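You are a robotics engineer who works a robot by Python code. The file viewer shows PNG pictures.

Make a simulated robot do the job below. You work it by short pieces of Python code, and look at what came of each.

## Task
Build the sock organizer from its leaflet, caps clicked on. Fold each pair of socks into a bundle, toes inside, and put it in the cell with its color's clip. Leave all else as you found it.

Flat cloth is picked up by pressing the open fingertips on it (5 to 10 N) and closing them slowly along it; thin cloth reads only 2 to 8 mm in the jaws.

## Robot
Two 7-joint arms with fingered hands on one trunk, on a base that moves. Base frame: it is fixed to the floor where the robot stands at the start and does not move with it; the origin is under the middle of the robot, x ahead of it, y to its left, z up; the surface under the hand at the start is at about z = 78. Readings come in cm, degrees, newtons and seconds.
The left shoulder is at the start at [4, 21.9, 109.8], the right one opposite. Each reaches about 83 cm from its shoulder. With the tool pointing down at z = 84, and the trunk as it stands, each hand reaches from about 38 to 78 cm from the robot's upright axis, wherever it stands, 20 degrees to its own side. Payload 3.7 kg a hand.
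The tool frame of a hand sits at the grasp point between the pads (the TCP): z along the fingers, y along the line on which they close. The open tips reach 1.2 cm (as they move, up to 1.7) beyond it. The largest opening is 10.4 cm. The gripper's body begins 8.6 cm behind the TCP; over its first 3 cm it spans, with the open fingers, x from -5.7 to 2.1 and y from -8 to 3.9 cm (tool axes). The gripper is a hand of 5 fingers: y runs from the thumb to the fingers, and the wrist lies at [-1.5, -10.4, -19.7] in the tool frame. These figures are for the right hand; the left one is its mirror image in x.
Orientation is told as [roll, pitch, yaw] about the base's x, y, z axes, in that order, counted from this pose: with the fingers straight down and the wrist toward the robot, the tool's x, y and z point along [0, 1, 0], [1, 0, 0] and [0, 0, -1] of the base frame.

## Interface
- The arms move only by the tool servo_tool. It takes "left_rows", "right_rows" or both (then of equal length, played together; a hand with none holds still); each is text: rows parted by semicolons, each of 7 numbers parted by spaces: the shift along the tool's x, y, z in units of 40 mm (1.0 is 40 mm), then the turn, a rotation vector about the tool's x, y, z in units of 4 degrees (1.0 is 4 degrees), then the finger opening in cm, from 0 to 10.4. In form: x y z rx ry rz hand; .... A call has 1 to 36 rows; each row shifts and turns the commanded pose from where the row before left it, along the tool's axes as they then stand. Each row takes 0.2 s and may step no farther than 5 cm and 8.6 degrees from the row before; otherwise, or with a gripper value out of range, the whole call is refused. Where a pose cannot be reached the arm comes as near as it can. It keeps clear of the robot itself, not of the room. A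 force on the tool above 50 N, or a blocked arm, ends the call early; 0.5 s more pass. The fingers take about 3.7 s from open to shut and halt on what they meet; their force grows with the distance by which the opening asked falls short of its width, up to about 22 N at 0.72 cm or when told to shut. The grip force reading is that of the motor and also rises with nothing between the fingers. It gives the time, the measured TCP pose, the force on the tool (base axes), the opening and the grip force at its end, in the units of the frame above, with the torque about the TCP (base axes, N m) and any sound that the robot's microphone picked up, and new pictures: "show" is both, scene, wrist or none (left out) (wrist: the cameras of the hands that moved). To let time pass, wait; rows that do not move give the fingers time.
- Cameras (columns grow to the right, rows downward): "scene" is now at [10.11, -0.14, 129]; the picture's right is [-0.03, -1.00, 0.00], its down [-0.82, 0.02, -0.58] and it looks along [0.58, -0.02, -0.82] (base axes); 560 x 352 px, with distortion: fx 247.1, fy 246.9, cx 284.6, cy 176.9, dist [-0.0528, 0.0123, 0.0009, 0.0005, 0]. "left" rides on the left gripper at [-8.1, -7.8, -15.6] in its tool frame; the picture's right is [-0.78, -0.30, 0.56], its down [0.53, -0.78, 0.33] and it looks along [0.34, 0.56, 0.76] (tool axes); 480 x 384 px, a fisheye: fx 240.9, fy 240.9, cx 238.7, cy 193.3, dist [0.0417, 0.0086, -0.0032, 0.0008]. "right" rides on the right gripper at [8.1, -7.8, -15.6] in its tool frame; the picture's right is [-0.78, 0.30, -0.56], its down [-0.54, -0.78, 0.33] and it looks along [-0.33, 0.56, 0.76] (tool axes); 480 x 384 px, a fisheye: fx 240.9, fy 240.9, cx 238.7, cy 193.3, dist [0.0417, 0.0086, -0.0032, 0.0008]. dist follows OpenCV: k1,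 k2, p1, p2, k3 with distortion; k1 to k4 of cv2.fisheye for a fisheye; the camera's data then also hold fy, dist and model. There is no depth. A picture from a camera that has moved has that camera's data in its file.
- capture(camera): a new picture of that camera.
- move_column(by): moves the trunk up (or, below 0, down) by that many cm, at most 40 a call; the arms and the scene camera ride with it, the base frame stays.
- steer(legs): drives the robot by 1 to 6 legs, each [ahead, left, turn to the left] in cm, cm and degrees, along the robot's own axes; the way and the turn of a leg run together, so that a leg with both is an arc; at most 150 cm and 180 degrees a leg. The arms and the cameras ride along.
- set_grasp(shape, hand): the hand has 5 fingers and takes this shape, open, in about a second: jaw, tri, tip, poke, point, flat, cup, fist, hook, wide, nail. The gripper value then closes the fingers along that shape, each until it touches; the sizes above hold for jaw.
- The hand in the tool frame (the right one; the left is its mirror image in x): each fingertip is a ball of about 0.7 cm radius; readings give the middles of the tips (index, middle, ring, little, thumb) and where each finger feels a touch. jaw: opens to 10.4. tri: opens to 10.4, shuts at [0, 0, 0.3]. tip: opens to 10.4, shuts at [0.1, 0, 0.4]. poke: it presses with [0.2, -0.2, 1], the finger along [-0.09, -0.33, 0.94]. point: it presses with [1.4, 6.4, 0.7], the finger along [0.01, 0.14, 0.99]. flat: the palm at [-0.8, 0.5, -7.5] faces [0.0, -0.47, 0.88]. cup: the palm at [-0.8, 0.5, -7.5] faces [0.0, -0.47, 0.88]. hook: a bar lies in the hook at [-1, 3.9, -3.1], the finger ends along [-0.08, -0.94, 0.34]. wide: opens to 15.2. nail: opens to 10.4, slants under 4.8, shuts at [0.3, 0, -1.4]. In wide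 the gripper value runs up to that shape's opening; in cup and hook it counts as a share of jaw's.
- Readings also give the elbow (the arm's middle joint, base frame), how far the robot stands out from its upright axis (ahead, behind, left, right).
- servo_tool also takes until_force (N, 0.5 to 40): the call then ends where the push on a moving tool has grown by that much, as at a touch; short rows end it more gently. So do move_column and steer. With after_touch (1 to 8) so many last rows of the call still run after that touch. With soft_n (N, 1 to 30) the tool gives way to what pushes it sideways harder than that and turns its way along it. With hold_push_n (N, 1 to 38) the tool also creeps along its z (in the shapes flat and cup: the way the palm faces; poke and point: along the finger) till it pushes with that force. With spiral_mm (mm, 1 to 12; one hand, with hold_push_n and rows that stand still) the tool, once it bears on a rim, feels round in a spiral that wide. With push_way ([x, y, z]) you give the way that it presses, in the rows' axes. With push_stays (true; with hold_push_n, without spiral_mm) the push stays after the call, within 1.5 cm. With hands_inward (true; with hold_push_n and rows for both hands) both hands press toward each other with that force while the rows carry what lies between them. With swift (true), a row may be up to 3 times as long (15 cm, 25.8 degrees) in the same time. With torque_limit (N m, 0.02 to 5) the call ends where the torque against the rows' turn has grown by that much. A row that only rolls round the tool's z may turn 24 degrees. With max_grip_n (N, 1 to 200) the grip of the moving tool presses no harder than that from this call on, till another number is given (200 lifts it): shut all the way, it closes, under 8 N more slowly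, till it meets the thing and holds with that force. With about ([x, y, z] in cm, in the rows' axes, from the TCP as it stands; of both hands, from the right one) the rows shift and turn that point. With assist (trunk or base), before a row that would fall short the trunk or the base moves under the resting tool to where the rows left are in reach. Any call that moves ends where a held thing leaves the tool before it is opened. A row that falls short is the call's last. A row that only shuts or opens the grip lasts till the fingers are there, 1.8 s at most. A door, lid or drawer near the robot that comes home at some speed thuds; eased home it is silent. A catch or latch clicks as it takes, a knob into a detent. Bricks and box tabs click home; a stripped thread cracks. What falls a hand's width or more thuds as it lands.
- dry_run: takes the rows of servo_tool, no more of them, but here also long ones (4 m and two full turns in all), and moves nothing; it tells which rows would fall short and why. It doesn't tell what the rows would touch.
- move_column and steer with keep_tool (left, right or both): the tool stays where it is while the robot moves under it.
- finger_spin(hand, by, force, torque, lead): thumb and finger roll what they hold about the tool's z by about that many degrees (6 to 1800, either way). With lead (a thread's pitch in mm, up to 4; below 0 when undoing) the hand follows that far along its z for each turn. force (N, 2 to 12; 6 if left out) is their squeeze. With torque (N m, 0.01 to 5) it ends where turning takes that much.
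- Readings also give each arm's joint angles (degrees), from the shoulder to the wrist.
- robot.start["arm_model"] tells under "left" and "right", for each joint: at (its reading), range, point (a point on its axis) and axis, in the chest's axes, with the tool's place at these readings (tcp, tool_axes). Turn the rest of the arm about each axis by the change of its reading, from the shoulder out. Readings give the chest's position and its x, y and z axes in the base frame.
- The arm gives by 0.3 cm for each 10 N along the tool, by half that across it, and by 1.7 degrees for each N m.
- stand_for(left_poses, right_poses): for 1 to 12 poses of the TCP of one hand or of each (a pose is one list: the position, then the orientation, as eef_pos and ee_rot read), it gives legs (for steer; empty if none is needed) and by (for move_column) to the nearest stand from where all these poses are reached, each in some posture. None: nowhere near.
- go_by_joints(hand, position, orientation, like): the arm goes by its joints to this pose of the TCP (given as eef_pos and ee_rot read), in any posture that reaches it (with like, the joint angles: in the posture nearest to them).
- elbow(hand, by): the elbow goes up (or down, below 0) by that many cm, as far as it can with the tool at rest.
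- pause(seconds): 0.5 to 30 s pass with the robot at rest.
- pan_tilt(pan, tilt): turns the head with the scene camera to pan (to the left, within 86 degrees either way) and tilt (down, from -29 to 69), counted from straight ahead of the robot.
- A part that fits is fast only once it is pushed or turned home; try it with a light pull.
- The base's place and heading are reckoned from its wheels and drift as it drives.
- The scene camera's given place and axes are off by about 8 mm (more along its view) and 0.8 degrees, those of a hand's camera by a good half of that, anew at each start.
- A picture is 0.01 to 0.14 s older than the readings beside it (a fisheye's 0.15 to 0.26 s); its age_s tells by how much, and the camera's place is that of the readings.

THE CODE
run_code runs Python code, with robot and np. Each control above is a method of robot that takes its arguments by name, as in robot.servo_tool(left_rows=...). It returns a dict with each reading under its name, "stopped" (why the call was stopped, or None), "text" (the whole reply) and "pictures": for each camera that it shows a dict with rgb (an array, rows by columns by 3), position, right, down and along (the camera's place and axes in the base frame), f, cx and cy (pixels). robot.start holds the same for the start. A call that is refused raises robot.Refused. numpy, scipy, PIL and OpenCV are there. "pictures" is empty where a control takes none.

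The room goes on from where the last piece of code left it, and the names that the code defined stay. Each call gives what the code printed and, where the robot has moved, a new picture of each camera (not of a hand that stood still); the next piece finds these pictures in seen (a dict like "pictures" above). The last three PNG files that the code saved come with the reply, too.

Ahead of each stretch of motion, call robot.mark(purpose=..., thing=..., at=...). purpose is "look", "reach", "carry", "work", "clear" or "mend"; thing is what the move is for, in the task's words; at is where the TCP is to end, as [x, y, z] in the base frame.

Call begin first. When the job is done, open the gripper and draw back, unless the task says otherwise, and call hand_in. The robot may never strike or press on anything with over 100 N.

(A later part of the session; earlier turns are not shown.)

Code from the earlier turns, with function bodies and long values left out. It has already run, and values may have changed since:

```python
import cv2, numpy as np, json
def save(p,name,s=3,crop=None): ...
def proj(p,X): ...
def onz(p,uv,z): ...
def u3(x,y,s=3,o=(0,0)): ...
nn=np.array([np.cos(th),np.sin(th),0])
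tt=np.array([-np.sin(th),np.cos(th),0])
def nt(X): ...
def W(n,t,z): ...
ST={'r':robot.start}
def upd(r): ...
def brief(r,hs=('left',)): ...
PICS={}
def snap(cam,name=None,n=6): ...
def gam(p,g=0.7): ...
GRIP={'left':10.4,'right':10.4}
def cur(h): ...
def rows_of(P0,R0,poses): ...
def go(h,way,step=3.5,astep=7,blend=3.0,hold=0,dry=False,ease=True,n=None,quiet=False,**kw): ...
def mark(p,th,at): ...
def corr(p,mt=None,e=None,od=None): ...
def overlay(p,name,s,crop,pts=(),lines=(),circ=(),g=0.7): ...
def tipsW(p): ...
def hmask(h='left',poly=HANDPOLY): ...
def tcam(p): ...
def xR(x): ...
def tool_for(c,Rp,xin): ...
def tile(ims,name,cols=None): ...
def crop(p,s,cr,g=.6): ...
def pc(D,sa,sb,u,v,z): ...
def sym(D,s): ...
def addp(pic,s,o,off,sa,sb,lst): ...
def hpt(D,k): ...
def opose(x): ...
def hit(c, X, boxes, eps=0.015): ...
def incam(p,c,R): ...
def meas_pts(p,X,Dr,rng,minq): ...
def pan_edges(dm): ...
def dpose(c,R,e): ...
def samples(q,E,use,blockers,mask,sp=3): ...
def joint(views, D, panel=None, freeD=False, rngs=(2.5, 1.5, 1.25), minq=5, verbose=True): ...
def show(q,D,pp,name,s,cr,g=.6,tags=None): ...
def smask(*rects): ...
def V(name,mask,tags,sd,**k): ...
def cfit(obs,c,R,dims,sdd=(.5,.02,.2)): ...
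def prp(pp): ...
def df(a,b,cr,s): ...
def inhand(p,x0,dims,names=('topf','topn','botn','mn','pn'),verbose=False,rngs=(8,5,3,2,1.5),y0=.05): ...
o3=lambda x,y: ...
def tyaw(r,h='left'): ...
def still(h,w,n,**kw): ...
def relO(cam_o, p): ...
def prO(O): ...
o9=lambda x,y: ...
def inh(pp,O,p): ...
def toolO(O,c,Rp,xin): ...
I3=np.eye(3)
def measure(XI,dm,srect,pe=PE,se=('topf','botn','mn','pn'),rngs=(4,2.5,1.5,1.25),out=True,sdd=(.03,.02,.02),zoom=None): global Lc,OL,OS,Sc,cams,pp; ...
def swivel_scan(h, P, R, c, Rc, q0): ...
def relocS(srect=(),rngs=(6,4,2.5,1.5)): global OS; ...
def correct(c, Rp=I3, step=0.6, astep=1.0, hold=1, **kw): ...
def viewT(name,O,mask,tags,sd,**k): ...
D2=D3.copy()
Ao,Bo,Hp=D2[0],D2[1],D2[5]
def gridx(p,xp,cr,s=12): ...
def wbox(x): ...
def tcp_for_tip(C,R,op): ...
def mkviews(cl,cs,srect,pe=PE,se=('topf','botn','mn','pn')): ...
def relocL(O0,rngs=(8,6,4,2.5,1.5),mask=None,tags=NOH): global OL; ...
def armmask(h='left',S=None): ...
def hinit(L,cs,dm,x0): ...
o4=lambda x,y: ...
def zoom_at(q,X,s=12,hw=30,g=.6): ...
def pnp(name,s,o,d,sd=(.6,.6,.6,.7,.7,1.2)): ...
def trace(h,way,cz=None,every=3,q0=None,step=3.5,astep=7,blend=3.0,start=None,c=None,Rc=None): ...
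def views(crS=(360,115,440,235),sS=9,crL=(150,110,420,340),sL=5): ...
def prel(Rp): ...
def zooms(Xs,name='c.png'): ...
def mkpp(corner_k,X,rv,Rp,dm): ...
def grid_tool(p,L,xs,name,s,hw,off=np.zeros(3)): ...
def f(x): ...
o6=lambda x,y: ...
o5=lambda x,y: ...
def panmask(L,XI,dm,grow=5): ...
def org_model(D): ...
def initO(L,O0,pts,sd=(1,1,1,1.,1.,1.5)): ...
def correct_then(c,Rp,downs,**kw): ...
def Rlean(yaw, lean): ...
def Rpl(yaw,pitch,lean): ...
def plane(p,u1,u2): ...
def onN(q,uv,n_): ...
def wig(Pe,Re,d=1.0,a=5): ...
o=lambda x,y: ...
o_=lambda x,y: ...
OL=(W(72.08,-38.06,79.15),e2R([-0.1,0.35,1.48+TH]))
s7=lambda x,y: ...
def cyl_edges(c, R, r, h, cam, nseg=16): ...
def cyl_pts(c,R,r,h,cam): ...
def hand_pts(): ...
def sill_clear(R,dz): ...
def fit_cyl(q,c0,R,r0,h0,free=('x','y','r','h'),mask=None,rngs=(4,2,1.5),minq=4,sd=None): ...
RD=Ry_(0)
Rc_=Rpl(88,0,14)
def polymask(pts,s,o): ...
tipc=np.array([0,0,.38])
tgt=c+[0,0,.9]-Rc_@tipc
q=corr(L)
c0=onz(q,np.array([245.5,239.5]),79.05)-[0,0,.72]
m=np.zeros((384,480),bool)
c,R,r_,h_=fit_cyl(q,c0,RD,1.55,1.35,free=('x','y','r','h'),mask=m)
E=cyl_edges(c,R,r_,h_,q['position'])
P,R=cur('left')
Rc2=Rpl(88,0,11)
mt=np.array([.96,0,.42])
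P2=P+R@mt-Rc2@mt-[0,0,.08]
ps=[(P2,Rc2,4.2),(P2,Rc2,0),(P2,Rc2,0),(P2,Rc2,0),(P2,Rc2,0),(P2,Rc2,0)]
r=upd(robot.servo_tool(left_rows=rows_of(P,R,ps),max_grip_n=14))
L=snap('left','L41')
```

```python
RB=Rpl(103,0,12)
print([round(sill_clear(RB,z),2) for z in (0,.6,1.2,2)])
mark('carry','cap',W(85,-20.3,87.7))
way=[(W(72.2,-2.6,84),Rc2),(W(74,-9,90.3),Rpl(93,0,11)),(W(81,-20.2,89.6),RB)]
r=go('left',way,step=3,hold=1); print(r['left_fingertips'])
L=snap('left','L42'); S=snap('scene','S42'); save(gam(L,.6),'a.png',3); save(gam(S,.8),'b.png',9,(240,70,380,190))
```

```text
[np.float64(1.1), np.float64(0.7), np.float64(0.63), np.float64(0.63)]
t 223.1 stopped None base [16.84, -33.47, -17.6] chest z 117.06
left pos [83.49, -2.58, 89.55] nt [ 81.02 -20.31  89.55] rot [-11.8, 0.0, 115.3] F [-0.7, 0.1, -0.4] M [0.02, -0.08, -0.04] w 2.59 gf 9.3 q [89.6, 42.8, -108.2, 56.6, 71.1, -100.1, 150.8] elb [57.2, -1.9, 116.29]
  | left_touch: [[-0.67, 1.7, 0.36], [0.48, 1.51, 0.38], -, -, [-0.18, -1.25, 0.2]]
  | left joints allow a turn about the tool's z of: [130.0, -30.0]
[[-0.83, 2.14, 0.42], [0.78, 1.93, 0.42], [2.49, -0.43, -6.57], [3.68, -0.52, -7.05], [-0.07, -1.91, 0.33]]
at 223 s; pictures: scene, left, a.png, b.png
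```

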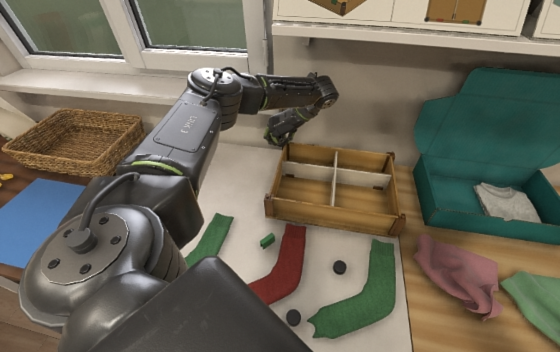

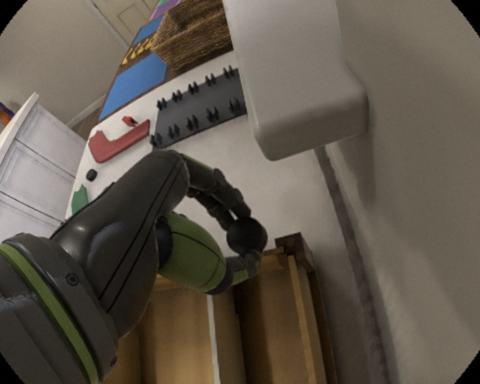

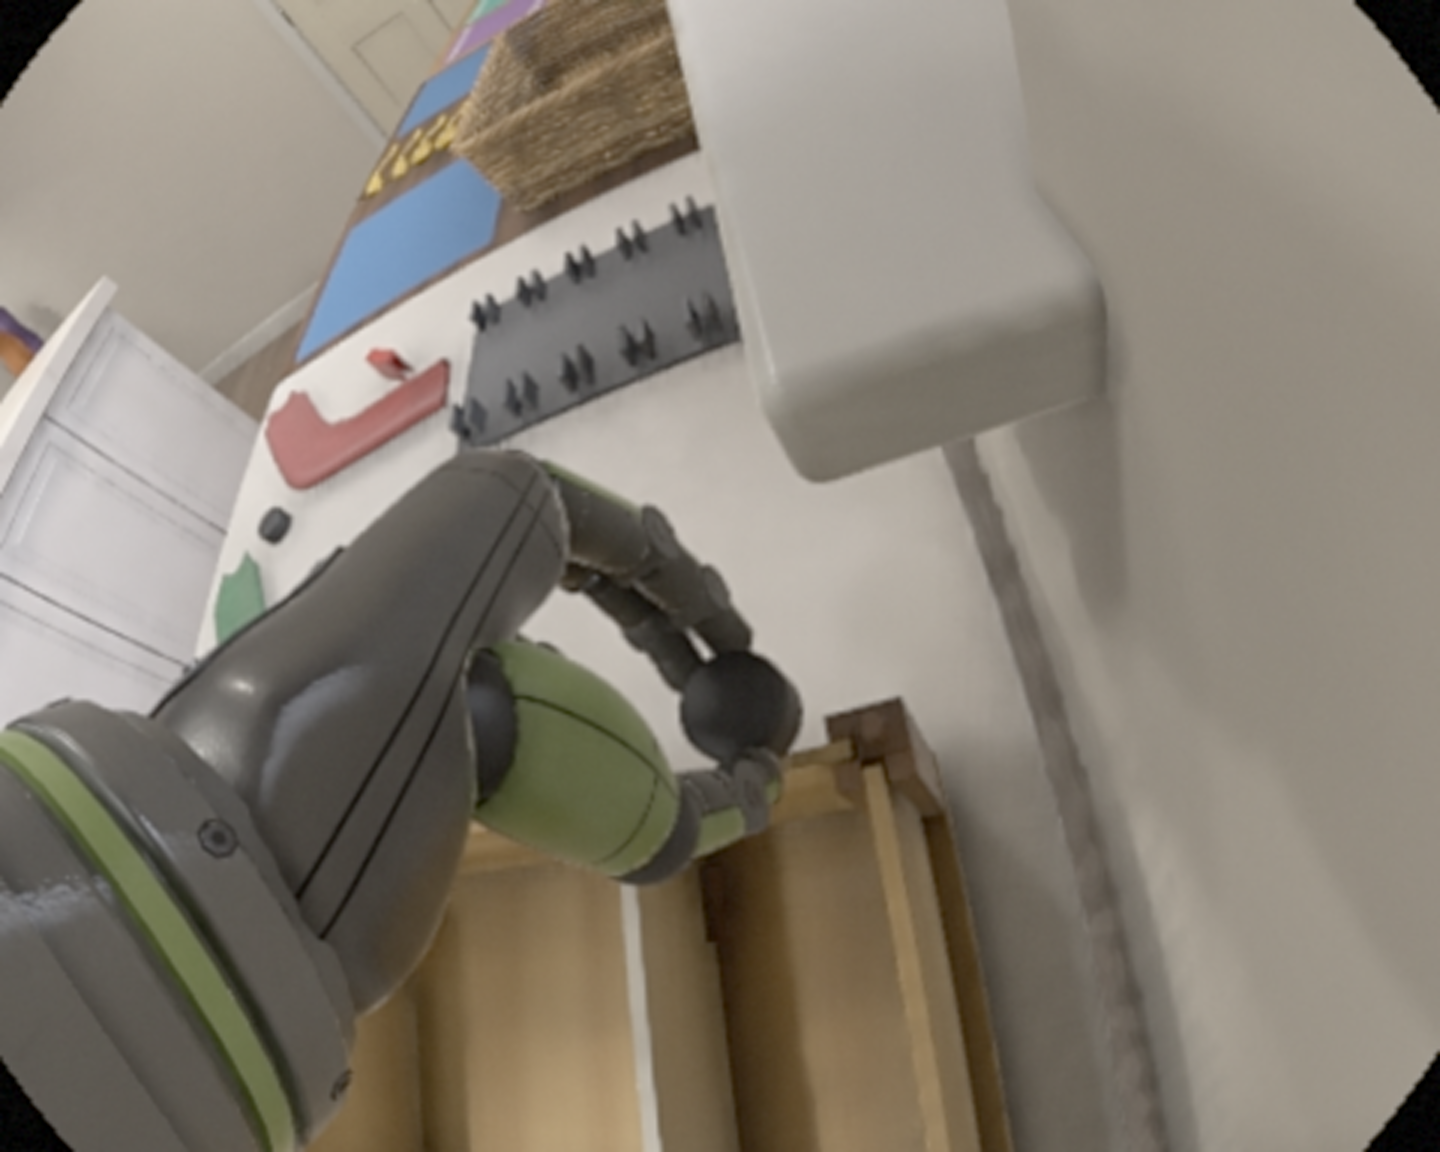

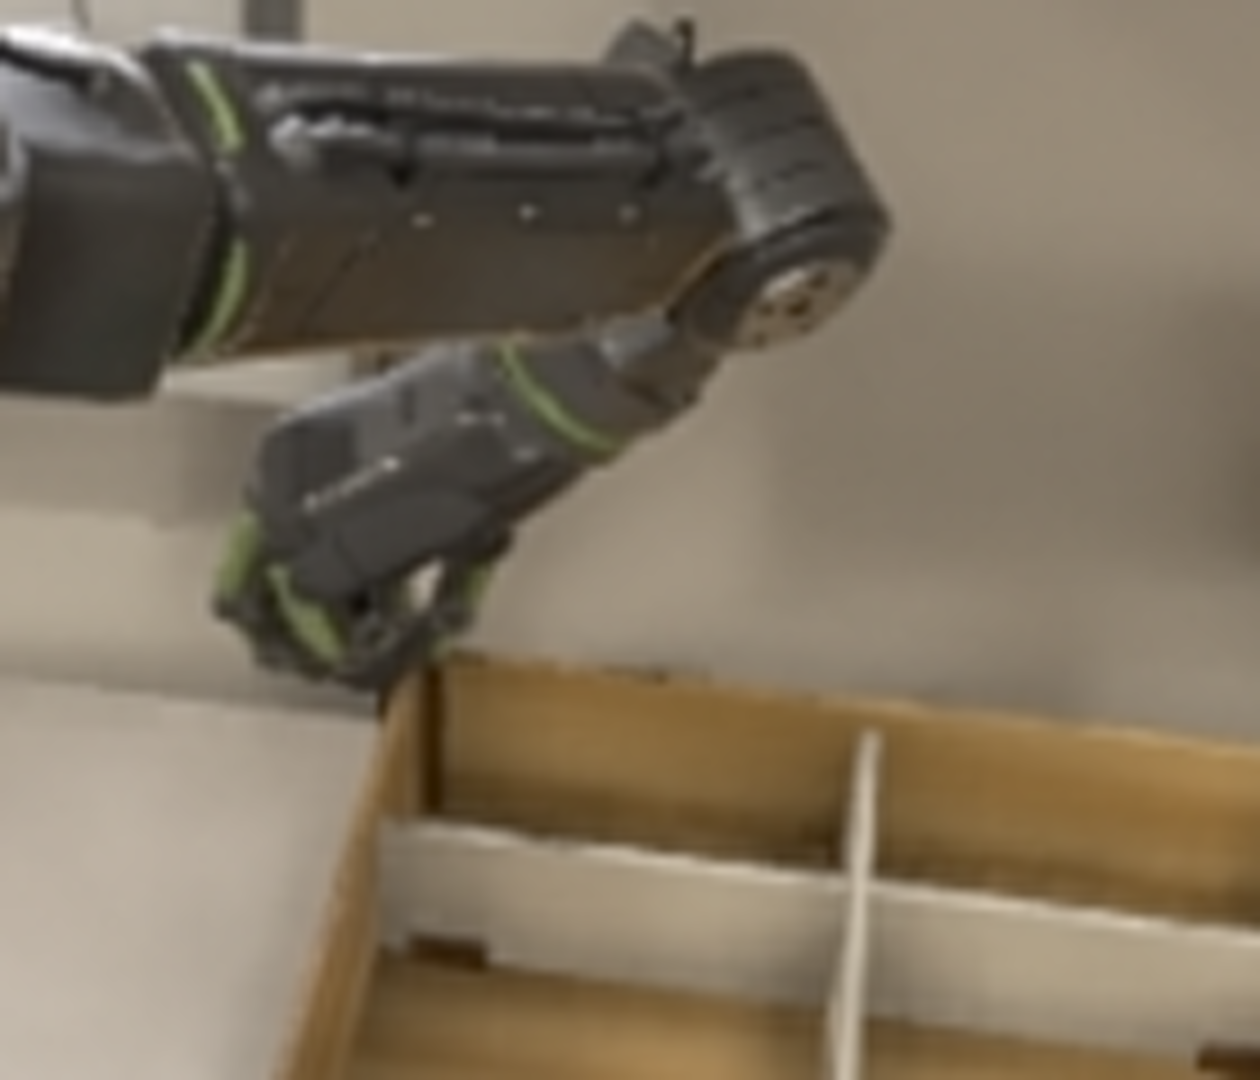

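```python
_org1=org_model if '_org1' not in globals() else _org1
PEG=dict(off=.33,r=.4,h=.7)
def org_model(D):
    E,B,tag=_org1(D); E=list(E); tag=list(tag)
    for o_ in(-.29,.29):
        for a0,a1 in((-16.6,-.6),(.6,16.6)): E.append([np.array((a0,3.67+o_,-5.97)),np.array((a1,3.67+o_,-5.97))]); tag.append('dt')
        for b0,b1 in((-11.8,3.1),(4.3,11.8)): E.append([np.array((o_,b0,-5.97)),np.array((o_,b1,-5.97))]); tag.append('dt')
    return np.array(E,float),B,tag
def peg(sa,sb): return np.array([sa*(Ao+PEG['off']),sb*(Bo+PEG['off']),-Hp])
def circ(c,R,r,n=24):
    A=np.linspace(0,2*np.pi,n+1); X=c+r*(np.outer(np.cos(A),R[:,0])+np.outer(np.sin(A),R[:,1])); return list(zip(X[:-1],X[1:]))
L=PICS['L42']
O10=initO(L,OL,[((18.39,13.56,-7.17),u3(899,697)),((18.39,11.18,-7.17),u3(826,718)),((16.01,13.56,-7.17),u3(917,776))],sd=(.7,.7,.3,.5,.5,.7)); prO(O10)
mcap=np.zeros((384,480),np.uint8); cv2.circle(mcap,(246,236),24,1,-1); mcap[245:285,225:265]=1
L_,cL=relocL(O10,mask=hmask()|(mcap>0),tags=('pv','pt','pts','wt','dt','h'),rngs=(4,2.5,1.5,1.25))
show(cL,D2,None,'a.png',6,(150,190,350,384))
pg=peg(1,1); overlay(cL,'b.png',16,(262,215,332,285),lines=circ(pg,I3,.4)+[l+((255,0,0),) for l in circ(pg-[0,0,.7],I3,.4)],g=.45);
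```

```text
initO [-0.42 -0.1   0.07  0.02 -0.03  0.12] [ 0.4  0.3 -0.7 -0.   0.2 -0.3]
org [ 71.99 -38.49  79.08] [-0.13  0.37  1.36]
v0o n105 rms0.34
view shifts [[-0.05, 0.0, -0.43, -0.49, -0.34, 0.31]]
org [ 72.   -38.54  79.51] [-0.47 -0.13  1.06]
at 223 s; pictures: a.png, b.png
```

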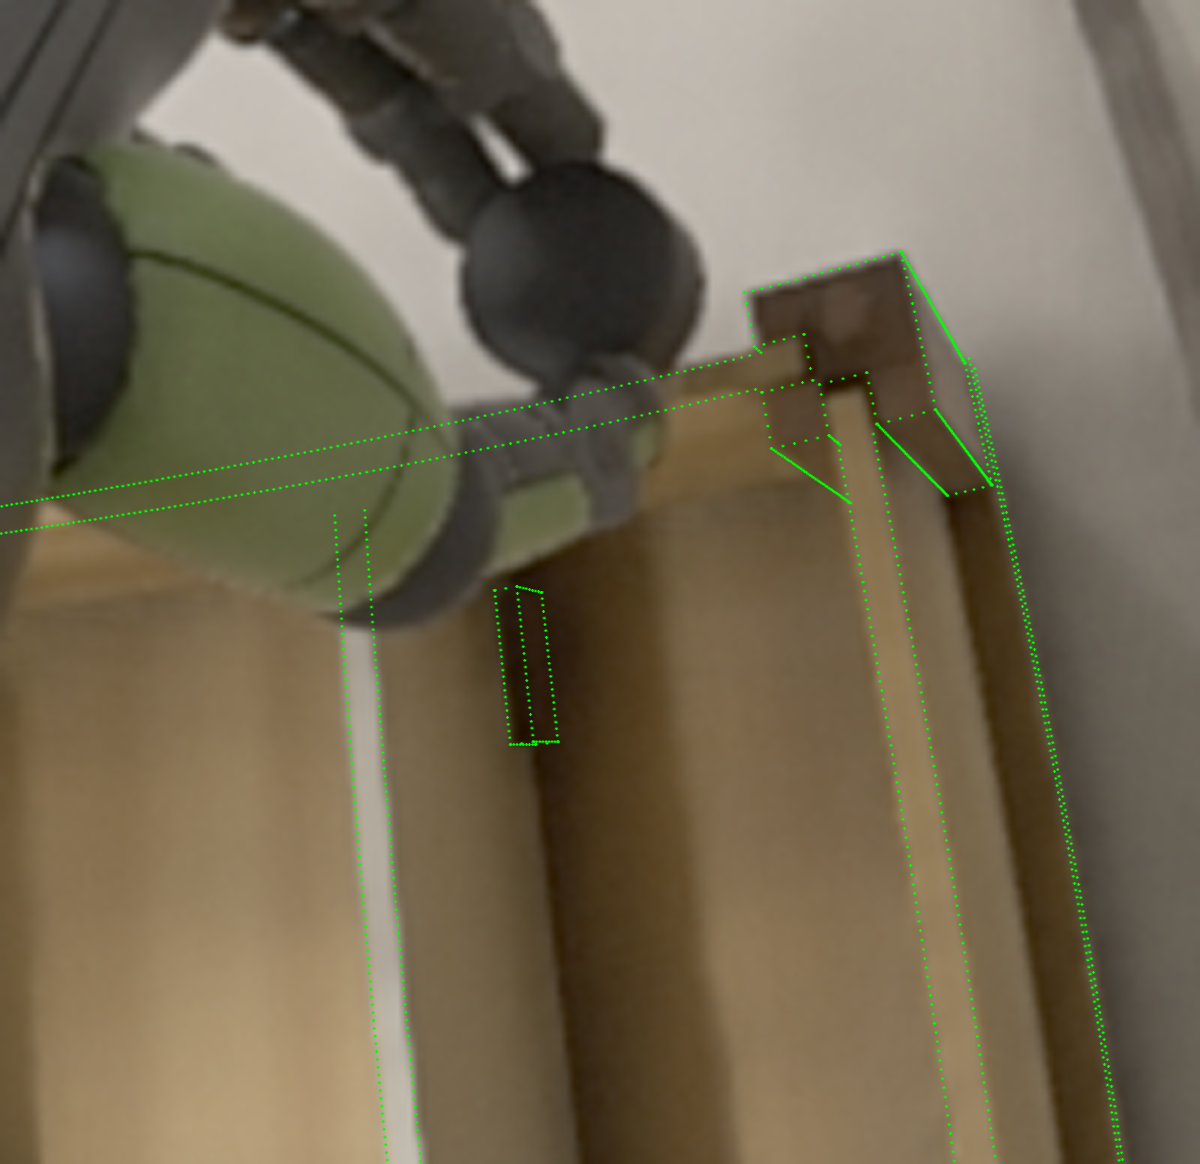

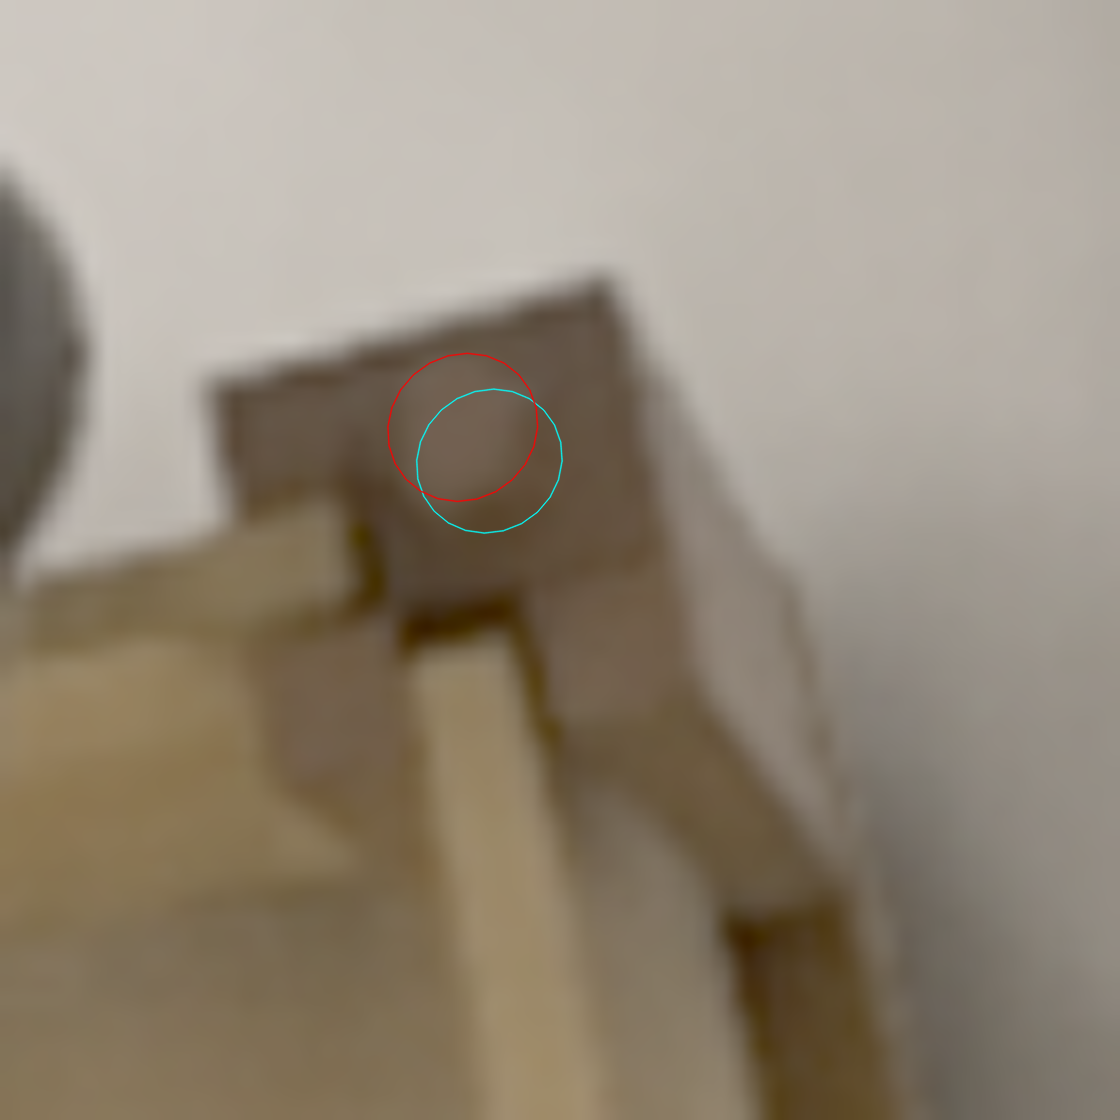

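```python
L41=PICS['L41']
Rcap0=L41['R'].T@RD   # cap axes in the tool frame at pick-up
ccap0=Rcap0@np.array([0,0,1.33])+np.array([-.15,.2,0])
def capmask(polys,s,o):
    m=np.zeros((384,480),bool)
    for p_ in polys: m|=polymask(p_,s,o)
    return m
mcapL=capmask([[(150,330),(510,330),(510,390),(380,420),(280,520),(150,520)],[(380,700),(470,680),(620,690),(640,900),(380,900)]],10,(200,180))
def fitcap(L,c0,R0,m,free=('x','y','z','rx','ry'),sd=(.3,.3,.08,.1,.1,3,3),name=None,r=1.54,h=1.5):
    q=tcam(L); c,R,r_,h_=fit_cyl(q,c0,R0,r,h,free=free,mask=m,sd=sd,rngs=(4,2,1.5),minq=3)
    print('cap',c.round(2),'tilt vs world',np.degrees(np.arcsin((L['R']@R[:,2])@np.array([nn,tt]).T)).round(1))
    if name:
        E=cyl_edges(c,R,r_,h_,q['position']); u=proj(q,c).astype(int)
        overlay(q,name,12,(u[0]-42,u[1]-45,u[0]+42,u[1]+39),lines=[(a,b) for e in E.values() for a,b in zip(e[:-1],e[1:])]+[l+((255,255,0),) for l in circ(c-R[:,2]*h_,R,r_)],g=.5)
    return c,R
c41,R41=fitcap(L41,ccap0,Rcap0,mcapL,free=('x','y'))
cC,RC=fitcap(PICS['L42'],c41,R41,mcapL,name='a.png')
print(ST['r']['left_touch'])
for t_ in ST['r']['left_touch']:
    if t_ is not None and not isinstance(t_,str): d=RC.T@(np.array(t_)-cC); print(np.hypot(*d[:2]).round(2),-d[2].round(2))
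```

```text
cyl n 22 rms 0.18 cap [0.1  0.26 1.31] tilt vs world [ 0. -0.]
cyl n 23 rms 0.17 cap [0.14 0.29 1.5 ] tilt vs world [-0.4  0.7]
[[-0.67, 1.7, 0.36], [0.48, 1.51, 0.38], None, None, [-0.18, -1.25, 0.2]]
1.53 1.26
1.35 1.01
1.53 1.35
at 223 s; pictures: a.png
```

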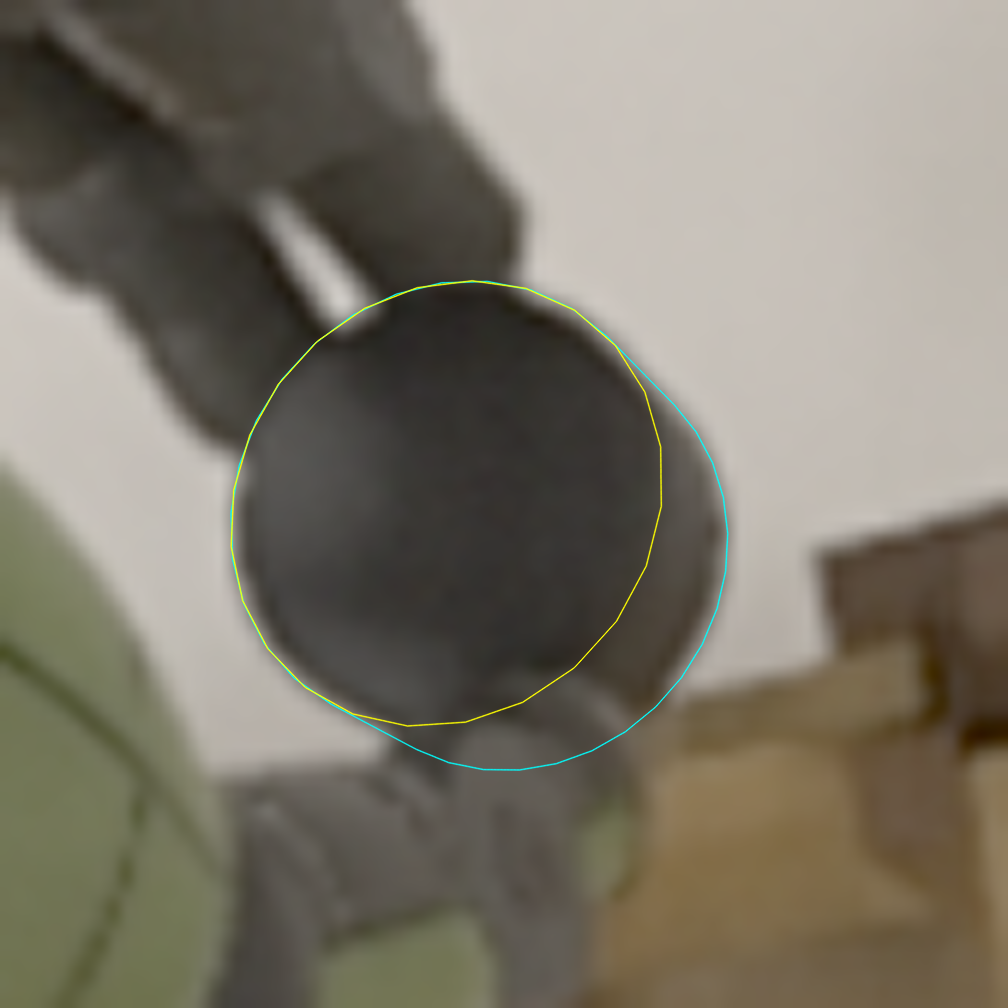

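```python
print(OL, cC, RC)
print(cur('left'))
```

```text
(array([ 78.55, -22.31,  79.51]), array([[-0.23,  0.97,  0.  ],
       [ 0.97,  0.23, -0.01],
       [-0.01,  0.  , -1.  ]])) [0.14 0.29 1.5 ] [[ 0.03 -0.98  0.21]
 [ 1.    0.03  0.01]
 [-0.02  0.21  0.98]]
(array([83.49, -2.58, 89.55]), array([[-0.88, -0.43,  0.18],
       [-0.42,  0.9 ,  0.09],
       [-0.2 ,  0.  , -0.98]]))
at 223 s; pictures: none, as the robot has not moved
```

```python
L=snap('left','L43')
save(gam(L,.7),'a.png',2)
S=snap('scene'); save(gam(S,.8),'b.png',2)
P,R=cur('left')
pg=OL[0]+OL[1]@peg(1,1); print('peg',nt(pg))
cb=P+R@cC; print('capbottom',nt(cb))
print(R@RC[:,2])
print(PEG)
```

```text
peg [ 84.36 -20.72  86.56]
capbottom [ 81.12 -19.98  88.06]
[-0.01  0.01 -1.  ]
{'off': 0.33, 'r': 0.4, 'h': 0.7}
at 223 s; pictures: a.png, b.png
```

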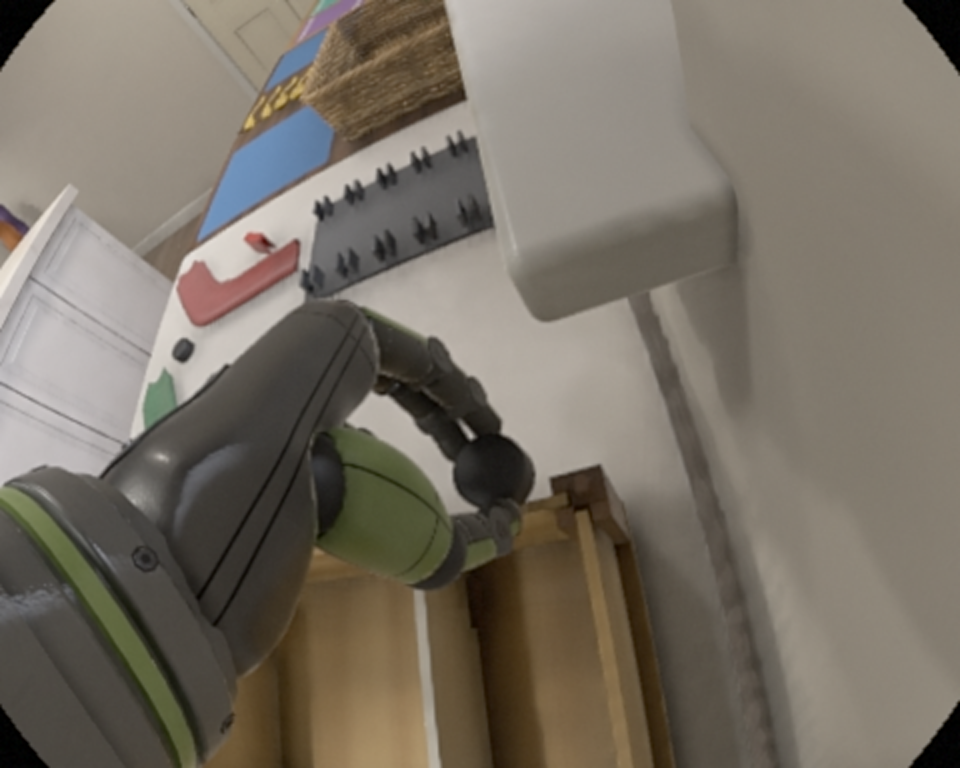

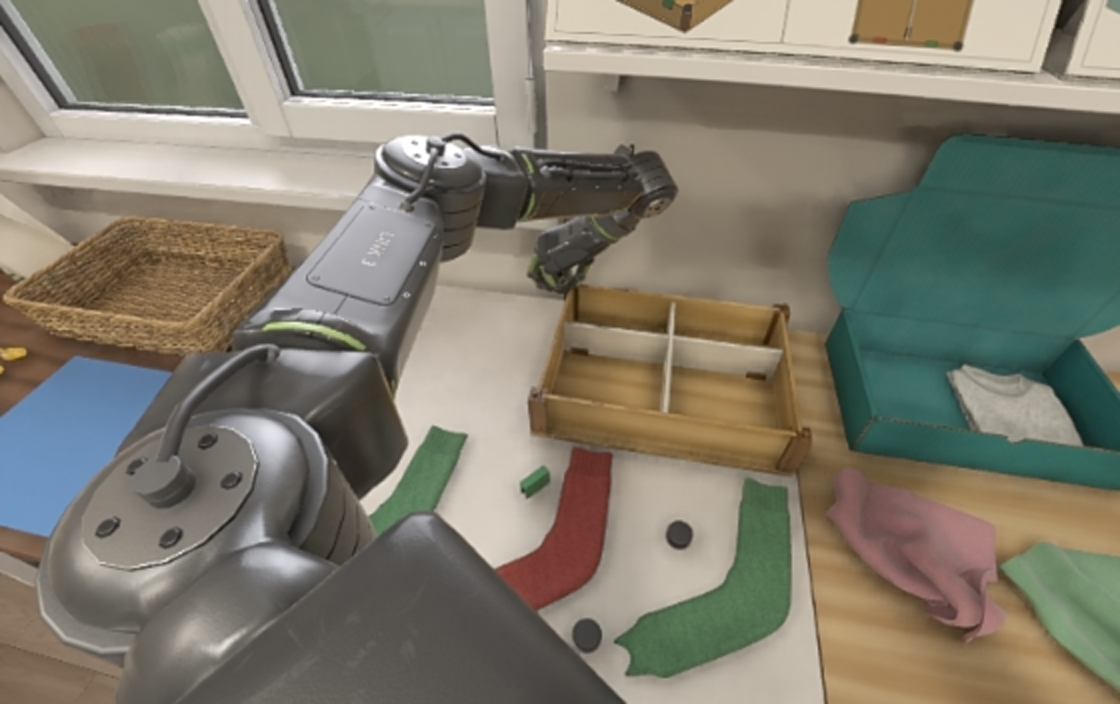

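```python
P,R=cur('left')
pg=OL[0]+OL[1]@peg(1,1)
Pt=pg+np.array([0,0,1.15])-R@cC
print(nt(Pt))
mark('carry','cap',Pt)
r=go('left',[(Pt,R,0)],step=1.5,until_force=3,hold=1)
L=snap('left','L44'); save(gam(L,.6),'a.png',5,(200,190,330,300))
```

```text
[ 84.26 -21.04  89.2 ]
t 225.4 stopped None base [16.84, -33.47, -17.6] chest z 117.06
left pos [86.82, -2.53, 89.2] nt [ 84.29 -20.97  89.2 ] rot [-11.9, 0.0, 115.3] F [-0.4, -0.1, 0.1] M [0.0, -0.06, -0.02] w 2.56 gf 9.9 q [86.9, 34.6, -107.3, 38.7, 70.7, -96.7, 141.8] elb [58.49, -6.19, 114.99]
  | left_touch: [[-0.64, 1.72, 0.41], [0.74, 1.4, 0.45], -, -, [-0.09, -1.4, 0.33]]
  | left joints allow a turn about the tool's z of: [130.0, -10.0]
at 225 s; pictures: scene, left, a.png
```

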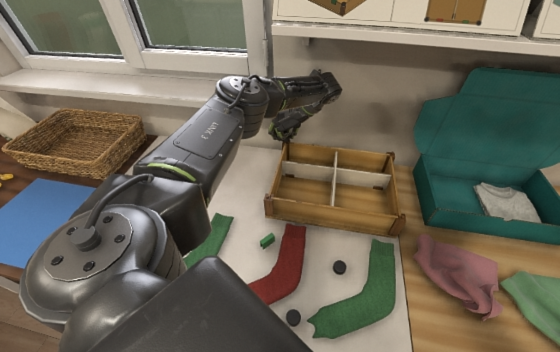

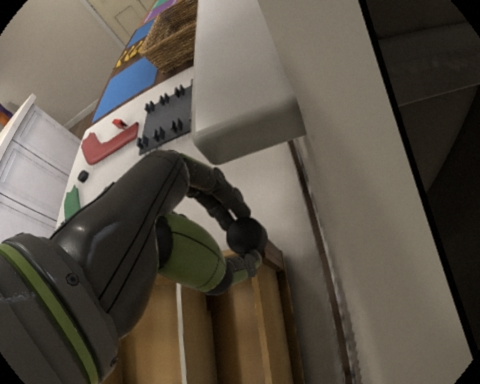

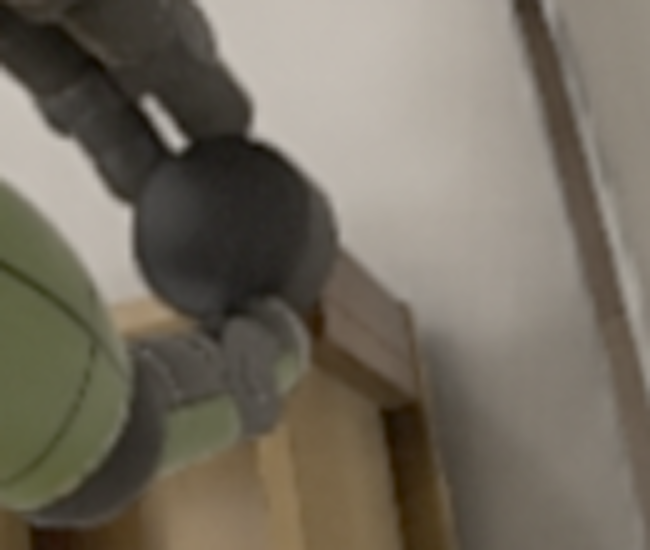

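```python
OL0=OL
m=hmask()|polymask([(0,240),(90,190),(180,145),(225,170),(268,225),(268,275),(215,300),(150,310),(110,384),(0,384)],1,(0,0))
L,cL=relocL(OL0,mask=m)
c,Rc_=fitcap(L,cC,RC,mcapL,name='a.png')
P,R=cur('left'); pg=OL[0]+OL[1]@peg(1,1)
print('peg',nt(pg),'cap',nt(P+R@c))
q=incam(corr(L),*OL)
show(dict(p=q),D2,None,'b.png',5,(170,200,330,384)) if False else None
```

```text
v0o n37 rms0.43
view shifts [[0.16, -0.23, 0.35, 0.29, -0.17, -0.08]]
org [ 71.76 -38.38  79.15] [-0.64  0.16  1.13]
cyl n 22 rms 0.11 cap [0.12 0.28 1.48] tilt vs world [0.7 1.6]
peg [ 84.13 -20.53  86.09] cap [ 84.41 -20.66  87.73]
at 225 s; pictures: a.png
```

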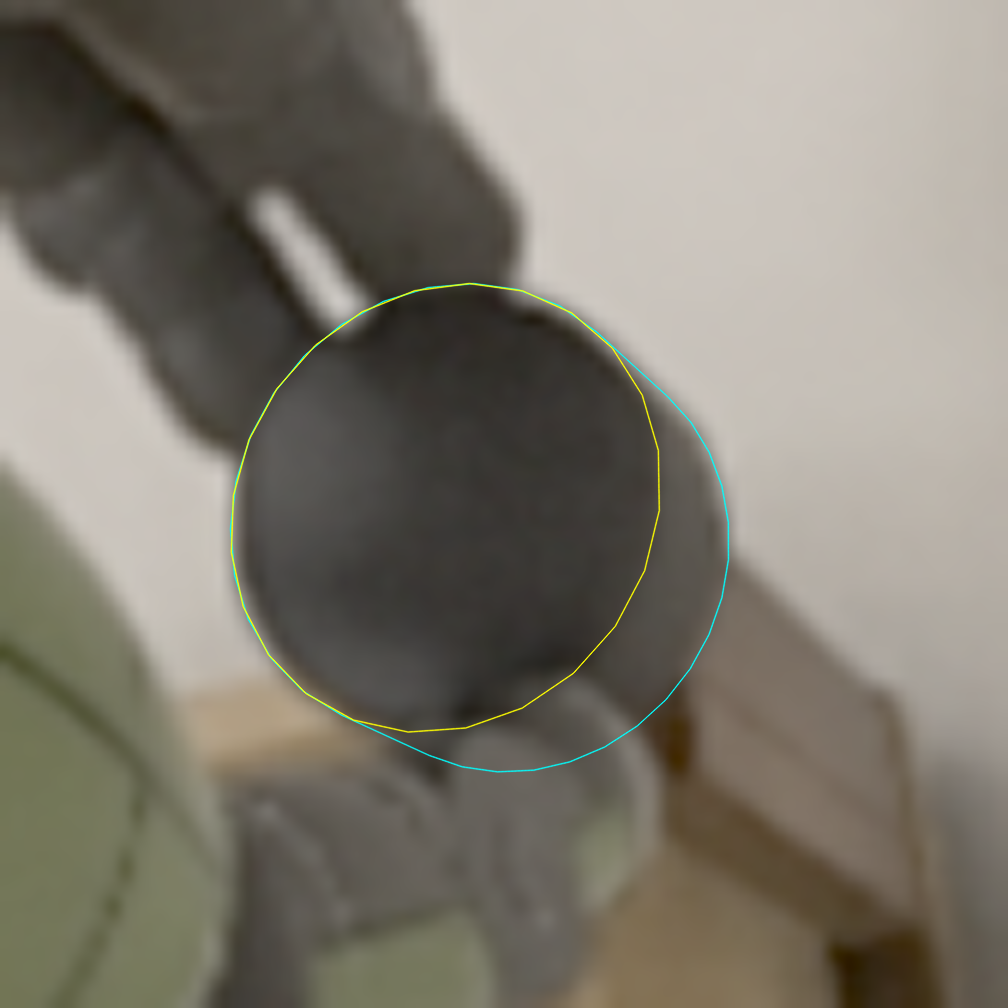

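```python
cC=c; 
P,R=cur('left')
tgt=W(84.25,-20.62,85.9)
Pt=tgt-R@cC
P1=np.array([Pt[0],Pt[1],P[2]-.3])
mark('work','cap',Pt)
r=go('left',[(P1,R,0),(Pt,R,0)],step=.3,blend=.1,until_force=4,hold=1)
L=snap('left','L45'); save(gam(L,.6),'a.png',5,(200,190,330,300))
P,R=cur('left'); print(nt(P+R@cC))
```

```text
t 226.8 stopped stopped in row 5 (left hand): the force on the tool changed by as much as was asked; the commanded pose now lies on the row's line, as far along as the tool got base [16.84, -33.47, -17.6] chest z 117.06
left pos [86.66, -2.4, 88.98] nt [ 84.16 -20.81  88.98] rot [-11.9, 0.0, 115.3] F [-0.2, -0.2, 1.2] M [0.04, -0.02, 0.01] w 2.63 gf 14.3 q [86.6, 35.0, -107.0, 39.2, 70.3, -96.6, 142.1] elb [58.41, -6.0, 114.91]
  | left_touch: [[-0.78, 1.73, 0.46], [0.67, 1.6, 0.35], -, -, [-0.12, -1.29, 0.26]]
  | left joints allow a turn about the tool's z of: [130.0, -10.0]
  | stopped in row 5 (left hand): the force on the tool changed by as much as was asked; the commanded pose now lies on the row's line, as far along as the tool got
[ 84.28 -20.5   87.51]
at 227 s; pictures: scene, a.png
```

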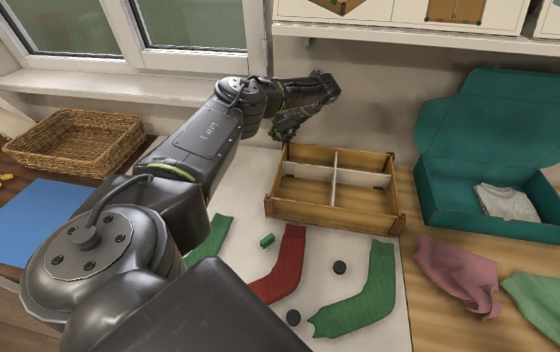

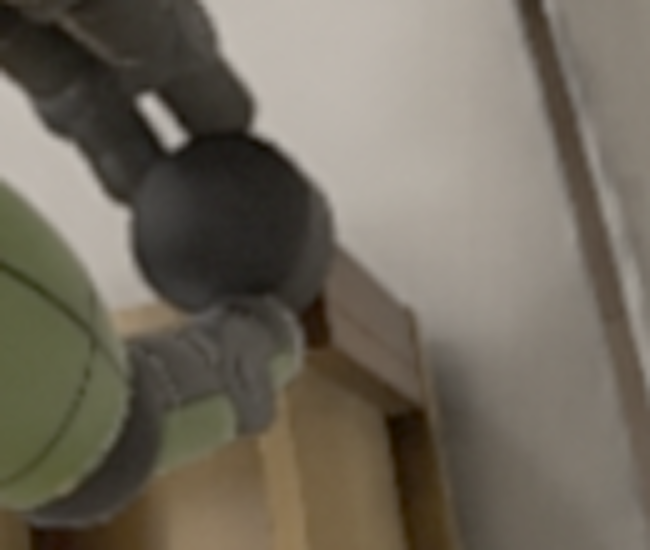

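```python
L,cL=relocL(OL,mask=m)
c,Rc_=fitcap(L,cC,RC,mcapL,name=None)
P,R=cur('left'); pg=OL[0]+OL[1]@(peg(1,1)-[0,0,.7])
cb=P+R@c; cam=corr(L)['position']
print('pegtop',nt(pg),'cap',nt(cb),'cam',nt(cam))
for dz in (0,.2,.4,.7):
    k=(cb[2]+dz-cam[2])/(pg[2]-cam[2]); print(dz,nt(cam+(pg-cam)*k)-nt(cb))
q=incam(corr(L),*OL)
im=show(q,D2,None,'b.png',6,(190,200,330,384))
overlay(corr(L),'a.png',12,(220,205,305,290),lines=circ(pg,OL[1],.4)+circ(cb,R@Rc_,.4),g=.5)
```

```text
v0o n35 rms0.30
view shifts [[0.15, -0.21, 0.06, 0.44, -0.1, 0.67]]
org [ 71.54 -38.24  79.09] [-0.75  0.59  0.46]
cyl n 24 rms 0.13 cap [0.15 0.32 1.47] tilt vs world [-0.3  0.7]
pegtop [ 84.18 -20.51  86.6 ] cap [ 84.24 -20.46  87.51] cam [ 90.45 -27.1  105.99]
0 [ 0.23 -0.36  0.  ]
0.2 [ 0.3  -0.43  0.2 ]
0.4 [ 0.36 -0.5   0.4 ]
0.7 [ 0.46 -0.6   0.7 ]
at 227 s; pictures: b.png, a.png
```

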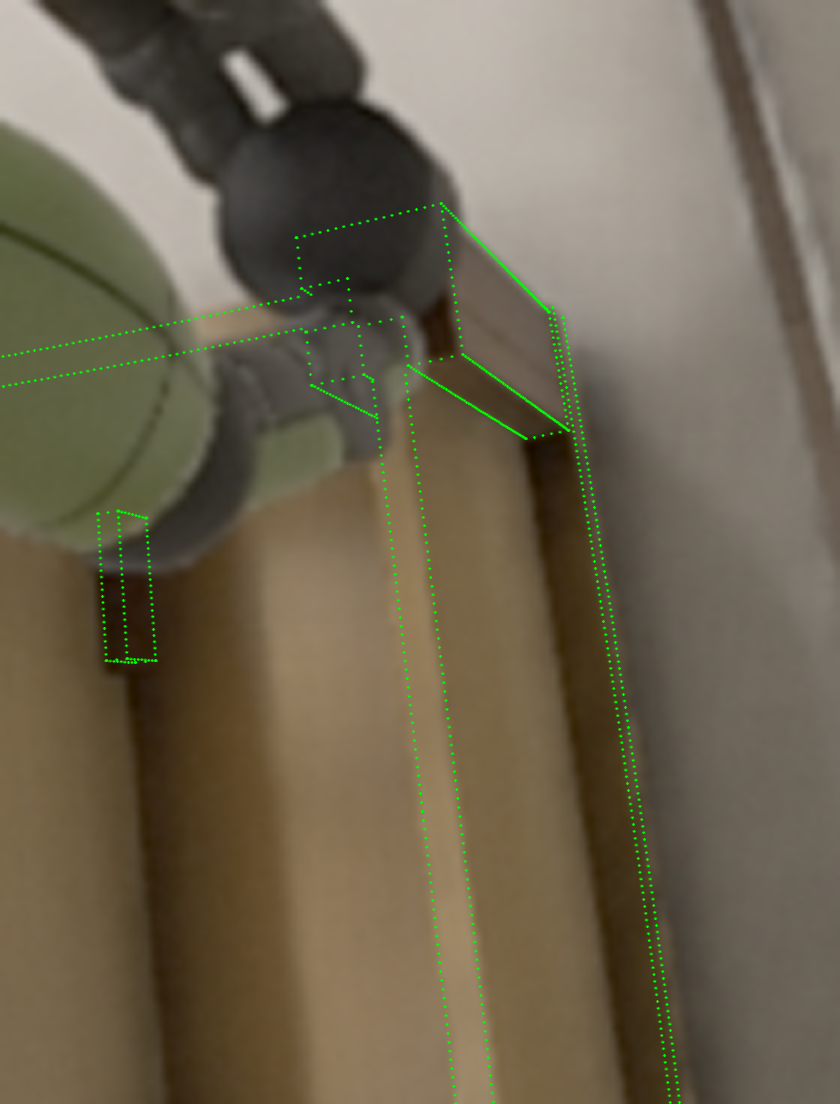

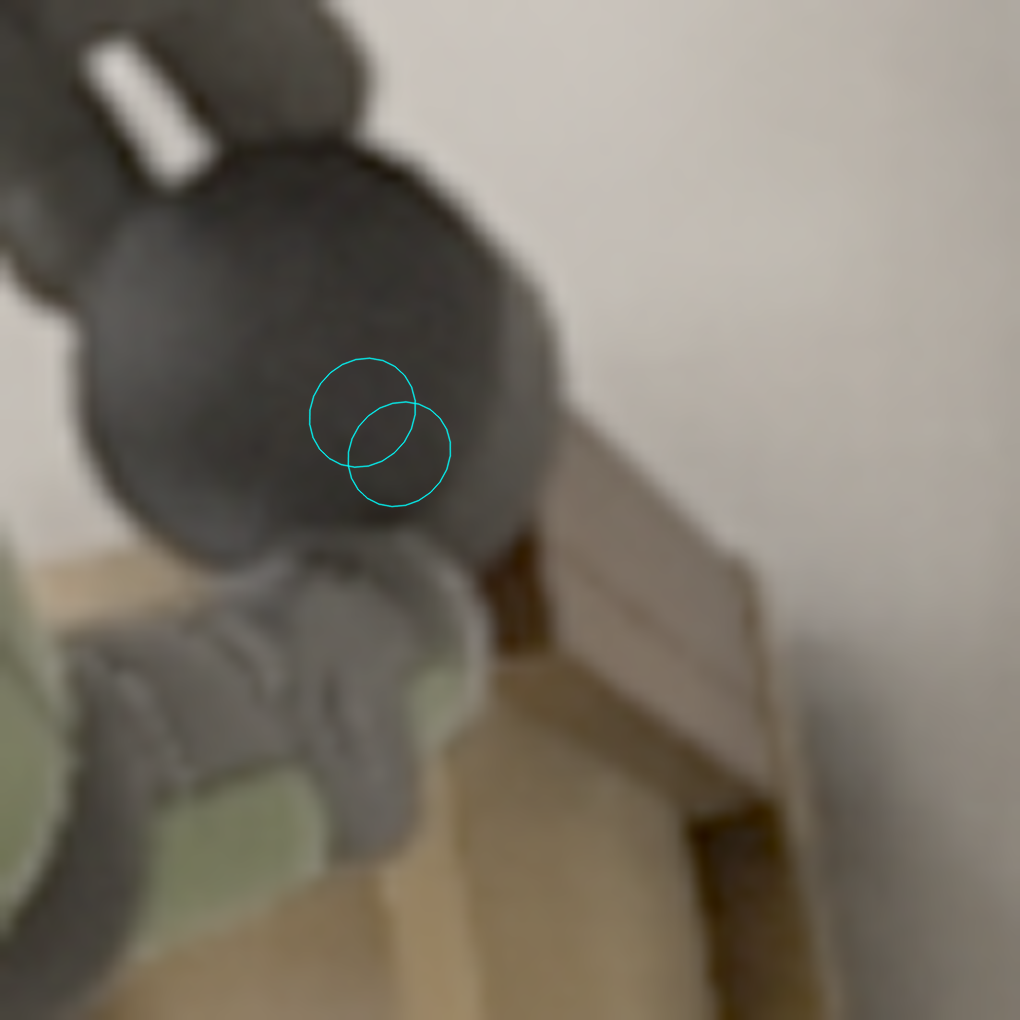

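```python
P,R=cur('left')
Pt=P+.17*nn-.28*tt+np.array([0,0,.05])
mark('work','cap',Pt-[0,0,1])
r=go('left',[(Pt,R,0)],step=.4,n=1,ease=False,quiet=True)
P,R=cur('left')
pw=R.T@np.array([0,0,-1.])
r=upd(robot.servo_tool(left_rows=';'.join(['0 0 0 0 0 0 0']*10),hold_push_n=16,spiral_mm=5,push_way=[float(v) for v in pw]))
brief(r)
L=snap('left','L46'); save(gam(L,.6),'a.png',5,(200,190,330,300))
P,R=cur('left'); print(nt(P+R@cC))
```

```text
t 244.7 stopped None base [16.84, -33.47, -17.6] chest z 117.08
left pos [86.9, -2.79, 88.05] nt [ 84.31 -21.24  88.05] rot [-12.0, -0.1, 115.4] F [-3.1, -0.2, 6.1] M [0.06, -0.11, -0.03] w 2.74 gf 13.6 q [84.0, 33.1, -103.5, 35.4, 67.6, -96.2, 140.9] elb [58.6, -7.1, 113.78]
  | left_mean force: [-0.94, -0.79, 5.82]
  | left_touch: [[-0.74, 1.77, 0.38], [0.53, 1.58, 0.06], -, -, [-0.36, -1.3, 0.16]]
  | right_mean force: [-0.03, 0.1, -0.11]
  | left joints allow a turn about the tool's z of: [130.0, -10.0]
  | the left tool went since the first touch: [0.03, -0.09, -0.16]
[ 84.43 -20.92  86.58]
at 245 s; pictures: scene, left, a.png
```

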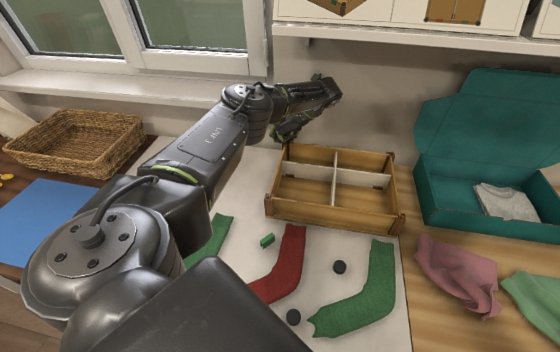

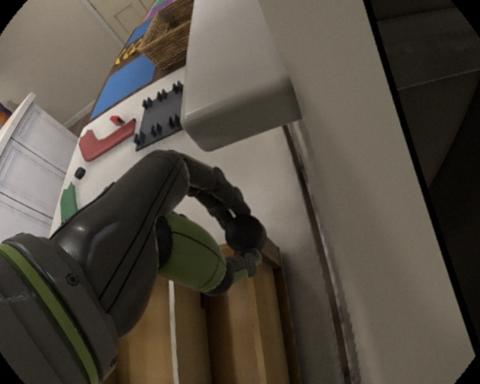

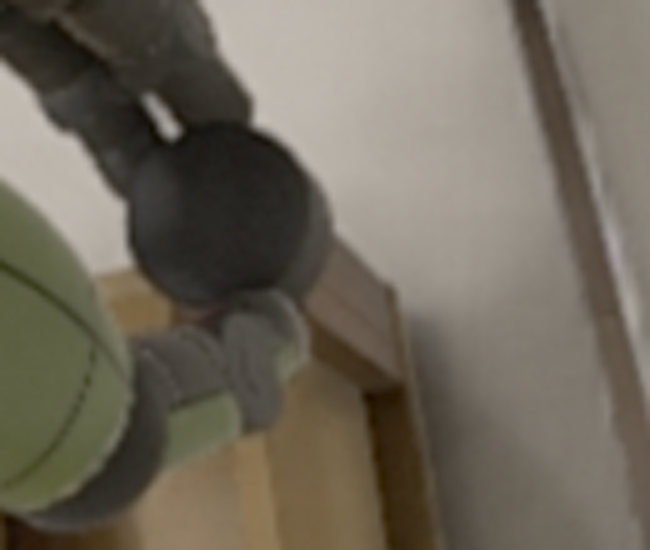

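```python
print(r['left_fingertips'])
L,cL=relocL(OL,mask=m)
c,Rc_=fitcap(L,cC,RC,mcapL,name=None,sd=(.3,.3,.4,.1,.1,5,5))
P,R=cur('left'); pg=OL[0]+OL[1]@(peg(1,1)-[0,0,.7])
cb=P+R@c; cam=corr(L)['position']
print('pegtop',nt(pg),'cap',nt(cb),'cam',nt(cam))
for dz in (0,.2,.4,.7):
    k=(cb[2]+dz-cam[2])/(pg[2]-cam[2]); print(dz,nt(cam+(pg-cam)*k)-nt(cb))
q=incam(corr(L),*OL)
im=show(q,D2,None,'b.png',6,(190,200,330,384))
overlay(corr(L),'a.png',12,(220,205,305,290),lines=circ(pg,OL[1],.4)+circ(cb,R@Rc_,.4)+circ(cb,R@Rc_,1.5),g=.5)
S=snap('scene','S46'); save(gam(S,.6),'c.png',10,(255,115,325,175))
```

```text
[[-0.81, 2.15, 0.45], [0.8, 1.9, 0.33], [2.49, -0.43, -6.57], [3.68, -0.52, -7.05], [-0.16, -1.76, 0.17]]
v0o n32 rms0.47
view shifts [[0.16, -0.15, 0.54, -0.05, 0.11, 0.33]]
org [ 71.38 -38.09  78.55] [-0.65  0.53  0.12]
cyl n 23 rms 0.13 cap [0.08 0.42 1.27] tilt vs world [-2.3  2.6]
pegtop [ 84.12 -20.45  86.1 ] cap [ 84.4  -20.78  86.79] cam [ 90.56 -27.56 105.08]
0 [-0.04  0.08  0.  ]
0.2 [0.02 0.   0.2 ]
0.4 [ 0.09 -0.07  0.4 ]
0.7 [ 0.19 -0.18  0.7 ]
at 245 s; pictures: b.png, a.png, c.png
```

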